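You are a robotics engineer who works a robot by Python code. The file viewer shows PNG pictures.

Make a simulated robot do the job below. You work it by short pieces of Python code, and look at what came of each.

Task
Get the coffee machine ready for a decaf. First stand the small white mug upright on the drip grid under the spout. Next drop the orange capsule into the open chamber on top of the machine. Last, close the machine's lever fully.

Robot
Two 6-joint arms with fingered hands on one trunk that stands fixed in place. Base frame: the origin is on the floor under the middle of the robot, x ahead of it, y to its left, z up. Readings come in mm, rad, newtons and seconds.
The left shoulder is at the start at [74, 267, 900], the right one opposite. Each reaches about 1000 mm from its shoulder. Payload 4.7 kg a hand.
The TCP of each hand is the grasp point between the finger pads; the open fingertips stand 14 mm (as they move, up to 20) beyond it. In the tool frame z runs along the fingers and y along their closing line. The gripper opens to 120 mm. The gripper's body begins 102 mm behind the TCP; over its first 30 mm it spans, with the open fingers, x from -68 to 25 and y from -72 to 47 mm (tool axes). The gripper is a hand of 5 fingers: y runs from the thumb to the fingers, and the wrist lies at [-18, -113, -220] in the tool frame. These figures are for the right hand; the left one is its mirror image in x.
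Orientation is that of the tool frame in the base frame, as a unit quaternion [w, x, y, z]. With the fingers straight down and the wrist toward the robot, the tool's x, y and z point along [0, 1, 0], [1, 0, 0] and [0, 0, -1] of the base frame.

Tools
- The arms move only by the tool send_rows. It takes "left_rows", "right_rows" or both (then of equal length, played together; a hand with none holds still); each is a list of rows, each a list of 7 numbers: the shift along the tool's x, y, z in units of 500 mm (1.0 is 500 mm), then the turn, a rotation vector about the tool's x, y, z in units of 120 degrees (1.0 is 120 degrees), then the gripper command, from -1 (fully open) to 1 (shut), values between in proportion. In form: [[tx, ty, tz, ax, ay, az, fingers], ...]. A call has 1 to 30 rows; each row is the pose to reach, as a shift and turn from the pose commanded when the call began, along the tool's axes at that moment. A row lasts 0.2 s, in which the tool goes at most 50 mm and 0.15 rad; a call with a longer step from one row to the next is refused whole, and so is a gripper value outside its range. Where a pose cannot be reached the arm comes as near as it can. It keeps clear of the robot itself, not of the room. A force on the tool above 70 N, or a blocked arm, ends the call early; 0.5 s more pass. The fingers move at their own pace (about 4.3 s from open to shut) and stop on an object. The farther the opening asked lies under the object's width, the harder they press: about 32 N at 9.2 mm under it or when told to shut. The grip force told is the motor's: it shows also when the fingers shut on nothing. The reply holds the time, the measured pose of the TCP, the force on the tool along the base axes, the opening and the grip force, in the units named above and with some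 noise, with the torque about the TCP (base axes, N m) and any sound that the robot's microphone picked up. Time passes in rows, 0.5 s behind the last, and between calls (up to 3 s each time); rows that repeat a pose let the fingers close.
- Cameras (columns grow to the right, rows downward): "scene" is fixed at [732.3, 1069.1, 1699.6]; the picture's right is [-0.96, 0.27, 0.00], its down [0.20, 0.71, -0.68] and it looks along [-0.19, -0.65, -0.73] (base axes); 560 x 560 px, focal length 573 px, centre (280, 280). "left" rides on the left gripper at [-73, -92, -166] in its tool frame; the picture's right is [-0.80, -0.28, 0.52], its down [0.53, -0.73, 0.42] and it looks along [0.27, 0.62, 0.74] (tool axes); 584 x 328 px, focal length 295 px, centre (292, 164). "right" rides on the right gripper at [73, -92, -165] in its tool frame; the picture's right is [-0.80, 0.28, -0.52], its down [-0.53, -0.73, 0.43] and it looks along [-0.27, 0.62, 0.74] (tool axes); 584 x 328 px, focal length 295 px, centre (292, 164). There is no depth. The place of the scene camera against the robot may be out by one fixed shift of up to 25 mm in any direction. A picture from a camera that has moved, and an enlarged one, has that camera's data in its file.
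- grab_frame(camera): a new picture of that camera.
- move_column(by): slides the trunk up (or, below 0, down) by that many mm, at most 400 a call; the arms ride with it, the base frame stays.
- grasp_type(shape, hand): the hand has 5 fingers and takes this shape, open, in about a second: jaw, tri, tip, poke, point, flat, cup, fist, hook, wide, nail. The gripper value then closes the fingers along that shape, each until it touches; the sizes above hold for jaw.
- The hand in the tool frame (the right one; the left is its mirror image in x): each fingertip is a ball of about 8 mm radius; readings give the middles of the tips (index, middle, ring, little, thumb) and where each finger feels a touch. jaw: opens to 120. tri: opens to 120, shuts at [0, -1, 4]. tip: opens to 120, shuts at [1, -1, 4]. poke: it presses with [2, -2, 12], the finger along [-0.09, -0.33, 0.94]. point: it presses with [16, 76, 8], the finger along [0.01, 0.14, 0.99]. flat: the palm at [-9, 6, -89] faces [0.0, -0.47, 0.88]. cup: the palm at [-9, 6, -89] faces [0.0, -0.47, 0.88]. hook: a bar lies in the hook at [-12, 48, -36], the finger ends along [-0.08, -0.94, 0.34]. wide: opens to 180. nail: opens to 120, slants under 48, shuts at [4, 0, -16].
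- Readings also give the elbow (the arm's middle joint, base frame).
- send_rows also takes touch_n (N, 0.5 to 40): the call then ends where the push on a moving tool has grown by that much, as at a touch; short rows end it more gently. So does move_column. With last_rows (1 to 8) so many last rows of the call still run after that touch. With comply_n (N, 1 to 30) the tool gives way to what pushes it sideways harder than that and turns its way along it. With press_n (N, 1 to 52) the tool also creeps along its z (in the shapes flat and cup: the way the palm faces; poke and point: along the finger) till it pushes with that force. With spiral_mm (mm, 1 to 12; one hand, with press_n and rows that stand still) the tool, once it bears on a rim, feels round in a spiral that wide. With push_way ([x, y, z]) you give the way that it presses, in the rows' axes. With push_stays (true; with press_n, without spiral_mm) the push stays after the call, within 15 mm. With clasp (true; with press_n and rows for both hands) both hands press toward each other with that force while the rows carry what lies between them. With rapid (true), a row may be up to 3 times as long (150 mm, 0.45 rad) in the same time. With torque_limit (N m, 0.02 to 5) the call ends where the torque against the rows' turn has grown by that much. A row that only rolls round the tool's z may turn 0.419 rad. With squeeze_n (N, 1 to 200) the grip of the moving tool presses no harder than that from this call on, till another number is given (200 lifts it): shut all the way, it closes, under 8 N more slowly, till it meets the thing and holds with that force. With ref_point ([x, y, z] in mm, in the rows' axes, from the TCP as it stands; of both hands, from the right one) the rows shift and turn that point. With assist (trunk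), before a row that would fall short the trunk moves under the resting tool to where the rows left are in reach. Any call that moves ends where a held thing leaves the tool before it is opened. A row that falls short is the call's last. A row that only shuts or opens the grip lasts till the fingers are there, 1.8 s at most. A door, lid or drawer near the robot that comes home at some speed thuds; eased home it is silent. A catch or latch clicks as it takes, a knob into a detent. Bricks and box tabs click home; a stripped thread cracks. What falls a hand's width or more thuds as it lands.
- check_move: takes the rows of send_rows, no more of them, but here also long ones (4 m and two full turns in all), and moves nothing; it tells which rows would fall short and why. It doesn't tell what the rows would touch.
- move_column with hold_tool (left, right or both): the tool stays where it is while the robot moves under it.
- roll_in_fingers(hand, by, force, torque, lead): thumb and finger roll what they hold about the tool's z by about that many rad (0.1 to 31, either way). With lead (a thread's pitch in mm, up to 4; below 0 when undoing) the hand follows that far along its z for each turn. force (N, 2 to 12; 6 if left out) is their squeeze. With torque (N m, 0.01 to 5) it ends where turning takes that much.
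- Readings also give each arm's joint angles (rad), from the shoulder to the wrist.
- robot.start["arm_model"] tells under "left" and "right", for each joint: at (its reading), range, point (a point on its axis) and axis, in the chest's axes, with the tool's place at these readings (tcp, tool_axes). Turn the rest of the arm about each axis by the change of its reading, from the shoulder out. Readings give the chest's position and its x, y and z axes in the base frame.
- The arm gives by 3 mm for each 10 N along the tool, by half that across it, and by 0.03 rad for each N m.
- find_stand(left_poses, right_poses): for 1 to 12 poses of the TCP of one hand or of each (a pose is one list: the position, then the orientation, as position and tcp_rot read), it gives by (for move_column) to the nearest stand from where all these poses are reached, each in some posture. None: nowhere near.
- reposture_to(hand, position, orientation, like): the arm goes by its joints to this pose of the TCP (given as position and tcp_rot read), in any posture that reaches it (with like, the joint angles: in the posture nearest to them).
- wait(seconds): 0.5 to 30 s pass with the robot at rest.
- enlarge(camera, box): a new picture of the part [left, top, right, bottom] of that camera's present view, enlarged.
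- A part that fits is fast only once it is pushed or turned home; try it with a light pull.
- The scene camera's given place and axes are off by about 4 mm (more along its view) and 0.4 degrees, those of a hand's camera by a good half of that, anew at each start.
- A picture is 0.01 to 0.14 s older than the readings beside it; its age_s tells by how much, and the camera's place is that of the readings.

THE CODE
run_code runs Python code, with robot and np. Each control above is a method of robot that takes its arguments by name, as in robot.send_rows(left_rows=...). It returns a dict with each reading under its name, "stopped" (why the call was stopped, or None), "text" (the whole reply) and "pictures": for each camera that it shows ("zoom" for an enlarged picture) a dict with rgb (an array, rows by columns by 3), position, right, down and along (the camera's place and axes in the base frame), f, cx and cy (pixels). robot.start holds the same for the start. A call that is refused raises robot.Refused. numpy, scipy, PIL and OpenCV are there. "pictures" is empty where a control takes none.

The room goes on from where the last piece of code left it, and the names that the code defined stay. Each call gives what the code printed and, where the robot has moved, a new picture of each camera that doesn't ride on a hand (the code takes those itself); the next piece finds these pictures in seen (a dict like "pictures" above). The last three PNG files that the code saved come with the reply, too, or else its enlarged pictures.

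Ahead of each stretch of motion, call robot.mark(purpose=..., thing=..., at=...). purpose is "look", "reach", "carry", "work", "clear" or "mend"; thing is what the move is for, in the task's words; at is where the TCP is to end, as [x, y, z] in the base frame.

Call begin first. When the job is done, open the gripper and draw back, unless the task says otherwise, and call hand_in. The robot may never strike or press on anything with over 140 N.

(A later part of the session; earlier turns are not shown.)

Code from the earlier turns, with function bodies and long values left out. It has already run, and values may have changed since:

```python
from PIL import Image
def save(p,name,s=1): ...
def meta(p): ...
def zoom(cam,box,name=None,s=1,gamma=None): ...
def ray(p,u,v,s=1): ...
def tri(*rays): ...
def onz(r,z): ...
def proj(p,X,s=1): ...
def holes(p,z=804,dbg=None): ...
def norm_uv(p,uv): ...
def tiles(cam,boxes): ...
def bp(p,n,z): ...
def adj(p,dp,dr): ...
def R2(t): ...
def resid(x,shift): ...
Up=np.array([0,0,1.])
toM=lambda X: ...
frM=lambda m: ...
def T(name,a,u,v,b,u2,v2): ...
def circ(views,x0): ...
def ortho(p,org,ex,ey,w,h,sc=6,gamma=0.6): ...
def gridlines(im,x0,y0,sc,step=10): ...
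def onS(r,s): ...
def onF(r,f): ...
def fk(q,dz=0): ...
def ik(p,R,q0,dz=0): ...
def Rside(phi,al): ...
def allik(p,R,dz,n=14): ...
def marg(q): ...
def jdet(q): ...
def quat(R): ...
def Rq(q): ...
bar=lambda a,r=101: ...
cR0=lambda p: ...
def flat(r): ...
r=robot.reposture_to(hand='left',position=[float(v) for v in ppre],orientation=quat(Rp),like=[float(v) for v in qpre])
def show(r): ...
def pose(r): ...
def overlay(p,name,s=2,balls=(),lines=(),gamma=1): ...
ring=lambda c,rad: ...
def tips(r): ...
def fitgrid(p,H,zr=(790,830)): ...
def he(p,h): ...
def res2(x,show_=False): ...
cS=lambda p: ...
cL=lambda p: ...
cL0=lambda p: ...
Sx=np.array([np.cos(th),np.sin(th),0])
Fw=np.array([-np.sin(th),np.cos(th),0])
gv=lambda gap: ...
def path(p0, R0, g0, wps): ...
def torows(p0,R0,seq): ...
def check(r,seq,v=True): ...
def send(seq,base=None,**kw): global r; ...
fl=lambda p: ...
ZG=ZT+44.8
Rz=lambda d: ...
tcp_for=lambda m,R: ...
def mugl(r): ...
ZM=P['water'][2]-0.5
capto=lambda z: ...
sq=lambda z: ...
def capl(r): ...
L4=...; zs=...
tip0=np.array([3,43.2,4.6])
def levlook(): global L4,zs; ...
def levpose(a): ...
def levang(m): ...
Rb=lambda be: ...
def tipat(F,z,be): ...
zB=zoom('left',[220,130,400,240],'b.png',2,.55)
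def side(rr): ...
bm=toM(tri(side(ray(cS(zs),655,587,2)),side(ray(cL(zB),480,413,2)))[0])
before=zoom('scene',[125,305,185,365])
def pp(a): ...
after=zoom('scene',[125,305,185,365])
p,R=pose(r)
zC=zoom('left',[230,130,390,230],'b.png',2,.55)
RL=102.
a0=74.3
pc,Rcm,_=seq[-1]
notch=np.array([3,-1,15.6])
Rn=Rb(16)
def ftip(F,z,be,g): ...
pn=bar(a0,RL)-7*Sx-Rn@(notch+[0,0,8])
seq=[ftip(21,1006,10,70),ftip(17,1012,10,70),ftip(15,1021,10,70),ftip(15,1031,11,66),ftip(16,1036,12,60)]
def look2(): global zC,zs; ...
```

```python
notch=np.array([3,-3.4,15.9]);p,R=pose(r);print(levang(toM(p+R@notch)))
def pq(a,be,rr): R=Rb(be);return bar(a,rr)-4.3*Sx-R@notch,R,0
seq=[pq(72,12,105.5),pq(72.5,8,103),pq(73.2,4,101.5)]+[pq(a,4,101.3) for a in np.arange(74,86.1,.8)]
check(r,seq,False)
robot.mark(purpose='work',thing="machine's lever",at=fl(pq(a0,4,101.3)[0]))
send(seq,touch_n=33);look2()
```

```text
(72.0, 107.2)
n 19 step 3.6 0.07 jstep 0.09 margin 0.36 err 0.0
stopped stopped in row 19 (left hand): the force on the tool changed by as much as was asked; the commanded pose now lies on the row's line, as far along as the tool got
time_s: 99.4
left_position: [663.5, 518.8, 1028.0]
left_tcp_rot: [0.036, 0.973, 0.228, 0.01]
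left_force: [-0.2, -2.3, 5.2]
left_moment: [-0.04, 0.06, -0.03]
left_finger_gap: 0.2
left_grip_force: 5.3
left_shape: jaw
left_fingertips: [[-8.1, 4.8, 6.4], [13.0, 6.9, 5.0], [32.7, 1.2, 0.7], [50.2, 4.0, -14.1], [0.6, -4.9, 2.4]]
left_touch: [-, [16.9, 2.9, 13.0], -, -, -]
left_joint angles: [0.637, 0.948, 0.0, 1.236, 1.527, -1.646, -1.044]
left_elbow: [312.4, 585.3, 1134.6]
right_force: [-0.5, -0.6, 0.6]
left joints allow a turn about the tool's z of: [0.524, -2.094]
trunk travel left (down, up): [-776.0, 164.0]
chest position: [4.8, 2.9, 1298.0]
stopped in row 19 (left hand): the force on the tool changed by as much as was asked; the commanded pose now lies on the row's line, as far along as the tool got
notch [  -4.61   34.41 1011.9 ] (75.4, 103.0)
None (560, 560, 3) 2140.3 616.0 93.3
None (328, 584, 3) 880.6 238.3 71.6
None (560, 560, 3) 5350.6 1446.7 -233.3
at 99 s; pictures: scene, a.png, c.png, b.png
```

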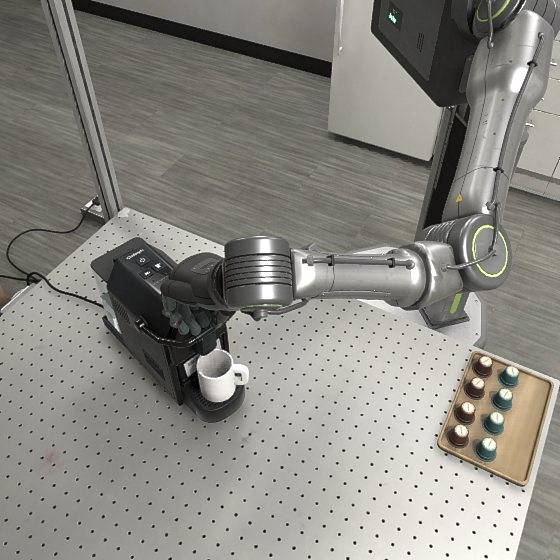

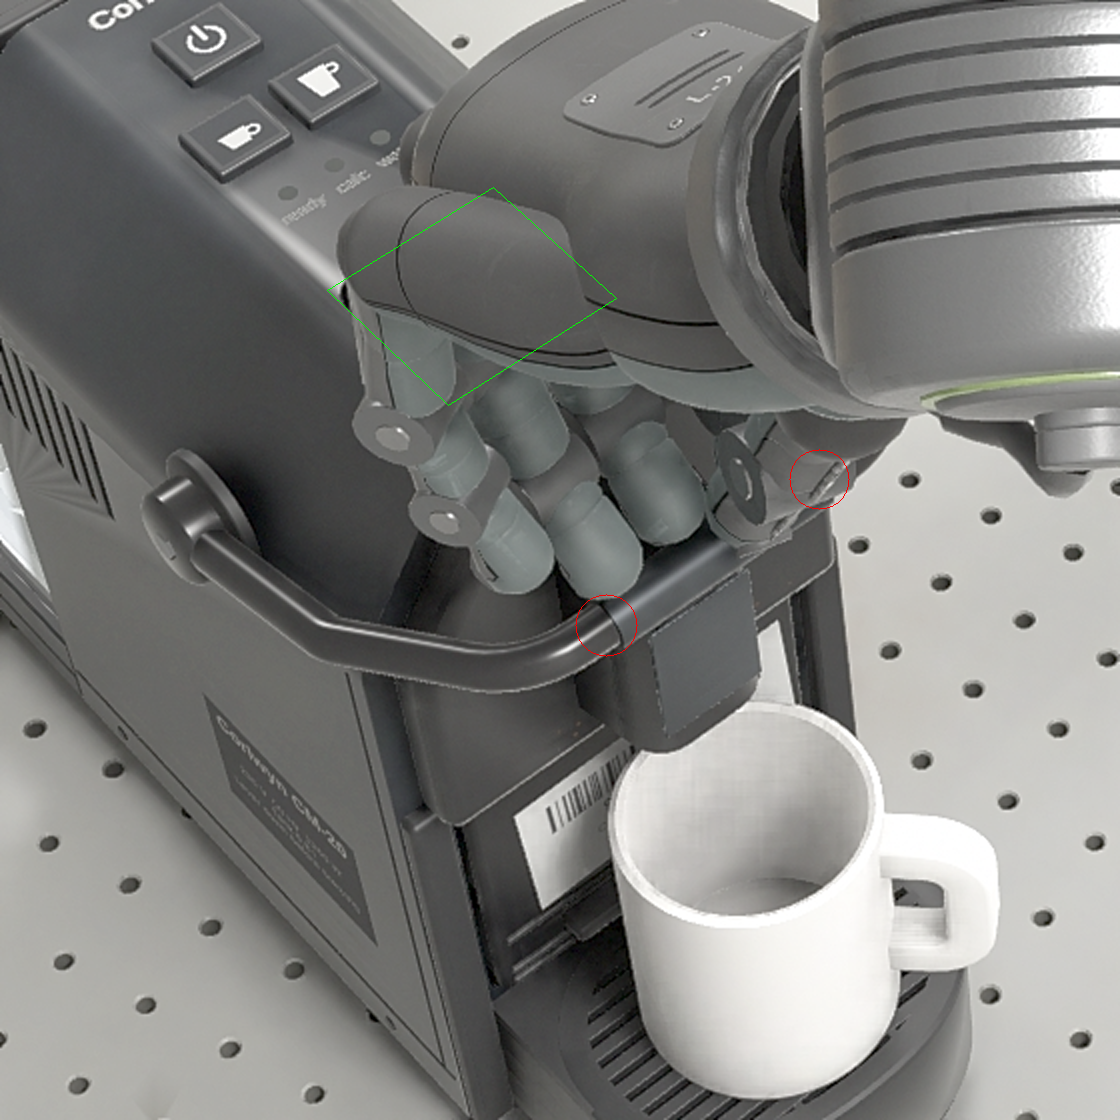

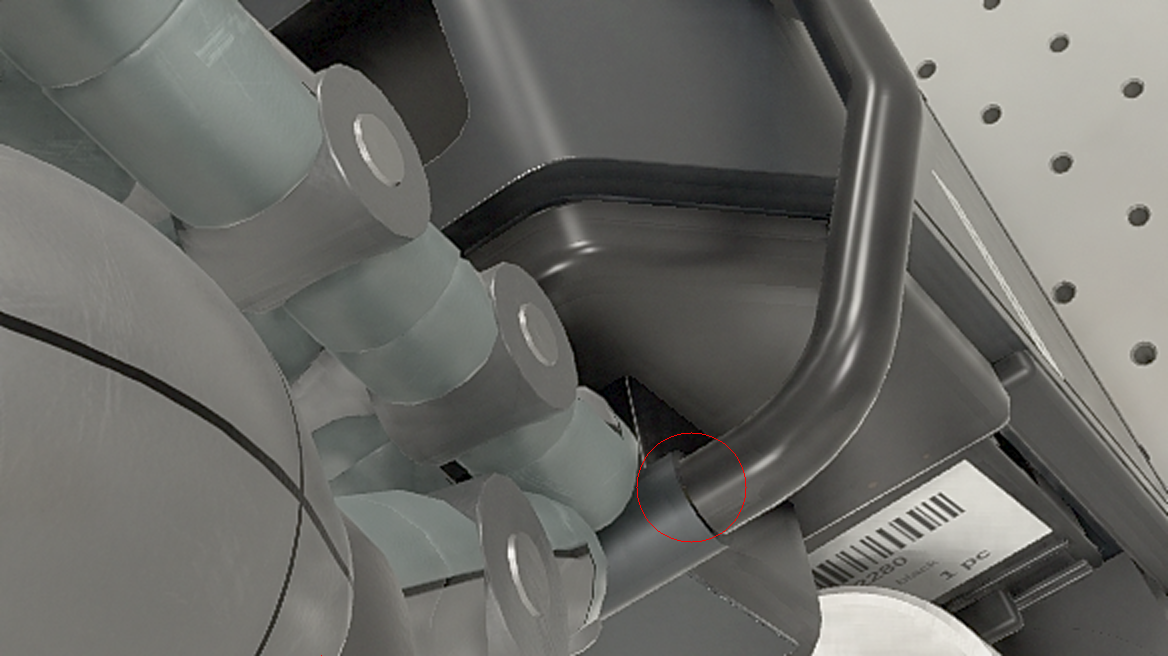

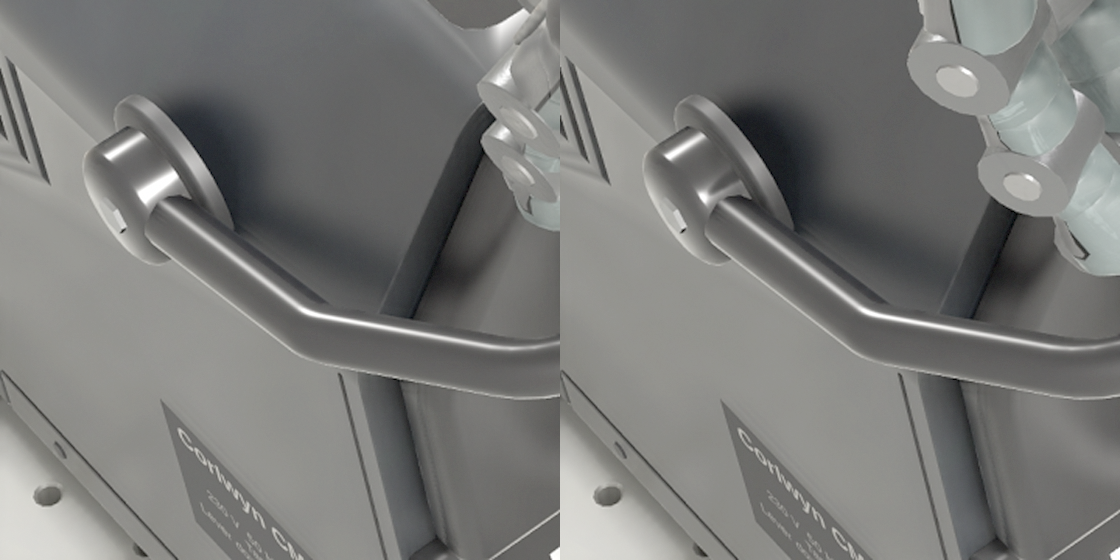

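```python
p,R=pose(r);pe=frM([-110,140,1110]);Re=Rside(-135,90)
seq=path(p,R,0,[(5,p+[0,0,42]+10*Fw,R,24),(15,pe,Re,120)])
check(r,seq)
t=robot.check_move(left_rows=torows(p,R,seq))['text'];print(t)
if 'fall short' not in t:
    robot.mark(purpose='clear',thing="machine's lever",at=fl(pe))
    send(seq)
    zs=zoom('scene',[90,235,280,425]);overlay(cS(zs),'a.png',2,[(bar(a0,RL)+27.3*Sx,6.3),(bar(a0,RL)-27.3*Sx,6.3)],[sq(ZM),ring(frM([0,30,ZG+72]),30)],.6)
    save(robot.grab_frame(camera='left')['pictures']['left'],'b.png',2)
```

```text
2 [ 662.  523. 1052.] M [  -7.   37. 1052.] [ 0.67  0.97  0.    1.22  1.54 -1.67 -1.03] det 0.46 el [ 318.  590. 1147.] wrM [  11.  166. 1263.]
5 [ 656.  530. 1074.] M [  -9.   46. 1074.] [ 0.68  1.    0.    1.23  1.57 -1.69 -1.01] det 0.45 el [ 316.  598. 1161.] wrM [   8.  175. 1286.]
8 [ 632.  539. 1087.] M [ -26.   65. 1087.] [ 0.61  1.07  0.    1.33  1.63 -1.64 -0.92] det 0.42 el [ 287.  619. 1168.] wrM [ -15.  192. 1299.]
11 [ 595.  550. 1097.] M [ -54.   91. 1097.] [ 0.49  1.19  0.    1.48  1.71 -1.54 -0.79] det 0.36 el [ 238.  649. 1186.] wrM [ -53.  215. 1312.]
14 [ 557.  560. 1105.] M [ -84.  117. 1105.] [ 0.34  1.33  0.    1.61  1.79 -1.39 -0.69] det 0.28 el [ 184.  675. 1221.] wrM [ -93.  236. 1323.]
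17 [ 530.  567. 1109.] M [-105.  136. 1109.] [ 0.21  1.46  0.    1.69  1.87 -1.25 -0.64] det 0.2 el [ 143.  689. 1263.] wrM [-122.  250. 1329.]
19 [ 524.  569. 1110.] M [-110.  140. 1110.] [ 0.17  1.5   0.    1.71  1.9  -1.21 -0.63] det 0.18 el [ 134.  691. 1276.] wrM [-128.  253. 1330.]
n 20 step 13.9 0.033 jstep 0.05 margin 0.32 err 0.0
every row is in reach
left fingertips at the last pose, as now bent (base frame): [[520.0, 559.0, 1103.0], [536.0, 572.0, 1105.0], [546.0, 591.0, 1109.0], [560.0, 601.0, 1123.0], [519.0, 572.0, 1106.0]]
stopped None
time_s: 104.0
left_position: [522.7, 567.8, 1109.2]
left_tcp_rot: [-0.002, 0.923, 0.385, -0.003]
left_force: [-1.0, 0.7, -0.6]
left_moment: [0.02, 0.01, -0.01]
left_finger_gap: 84.9
left_grip_force: 0.1
left_shape: jaw
left_fingertips: [[-7.1, 53.0, 4.9], [12.4, 51.8, 4.9], [33.2, 52.7, 1.4], [50.3, 52.9, -15.5], [-0.1, -52.0, 4.0]]
left_joint angles: [0.162, 1.515, 0.0, 1.726, 1.897, -1.196, -0.614]
left_elbow: [130.9, 690.8, 1281.8]
right_force: [-0.5, 0.0, -0.6]
left joints allow a turn about the tool's z of: [0.873, -1.571]
trunk travel left (down, up): [-776.0, 164.0]
chest position: [4.5, 4.8, 1298.7]
None (560, 560, 3) 1689.7 560.0 132.6
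at 104 s; pictures: scene, a.png, b.png
```

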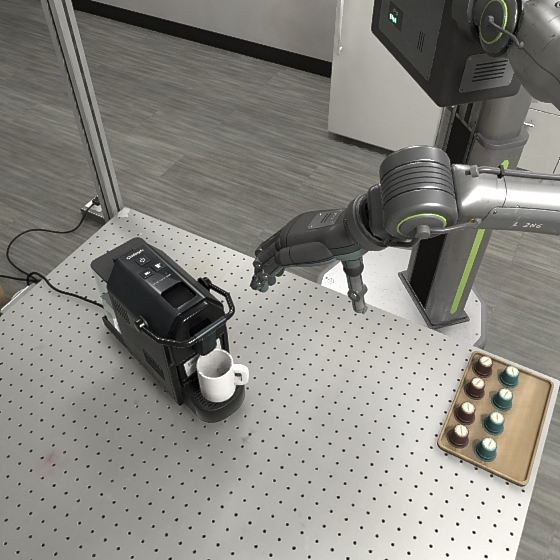

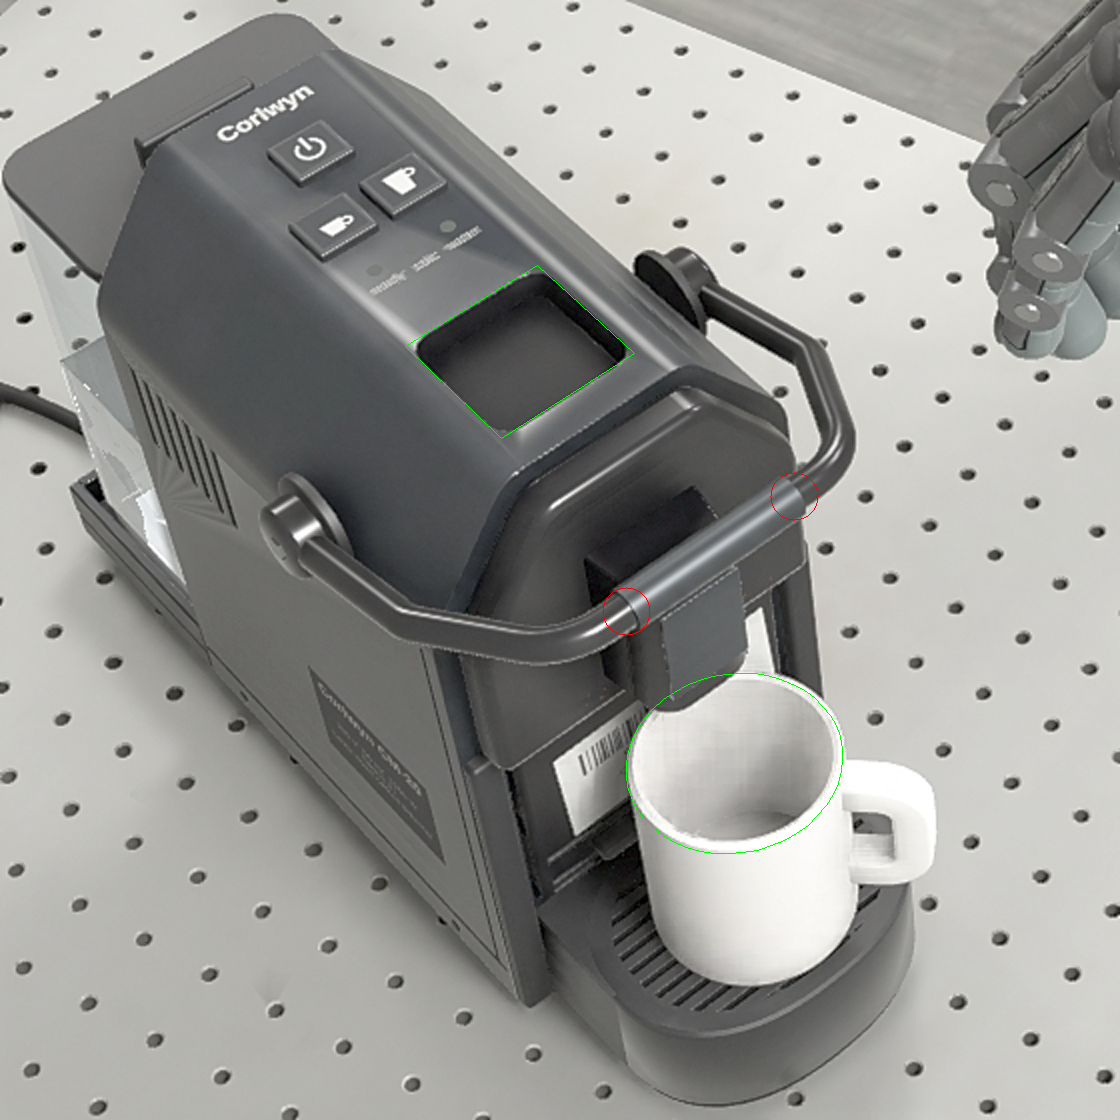

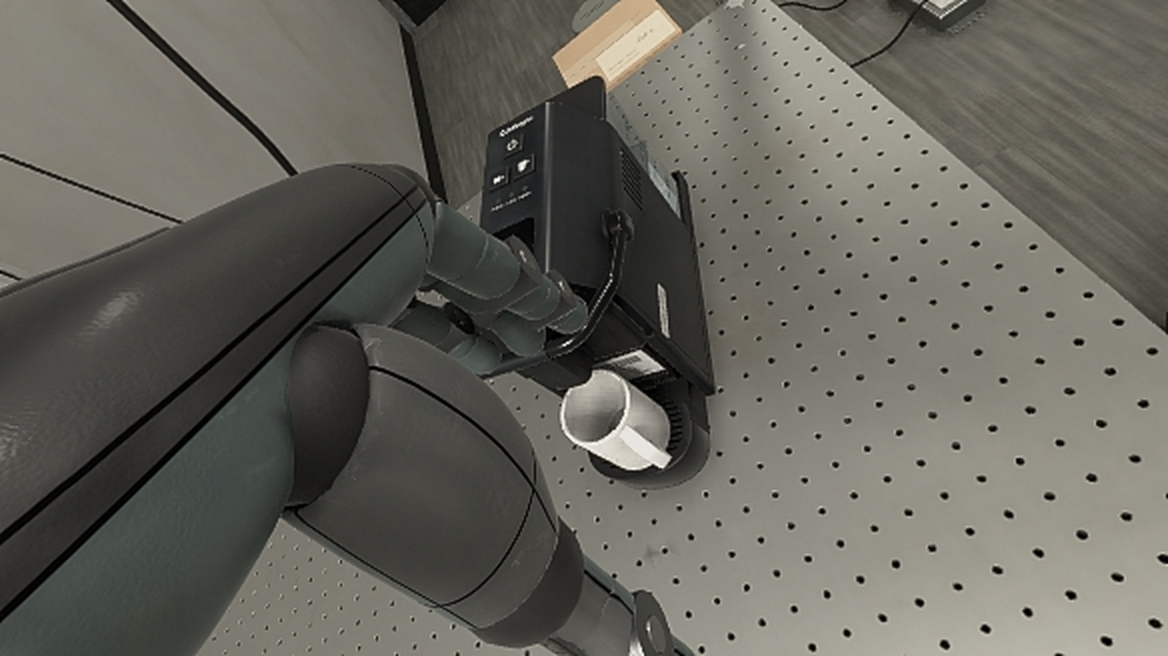

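Request:
hand_in()

```text
Handed in.
```

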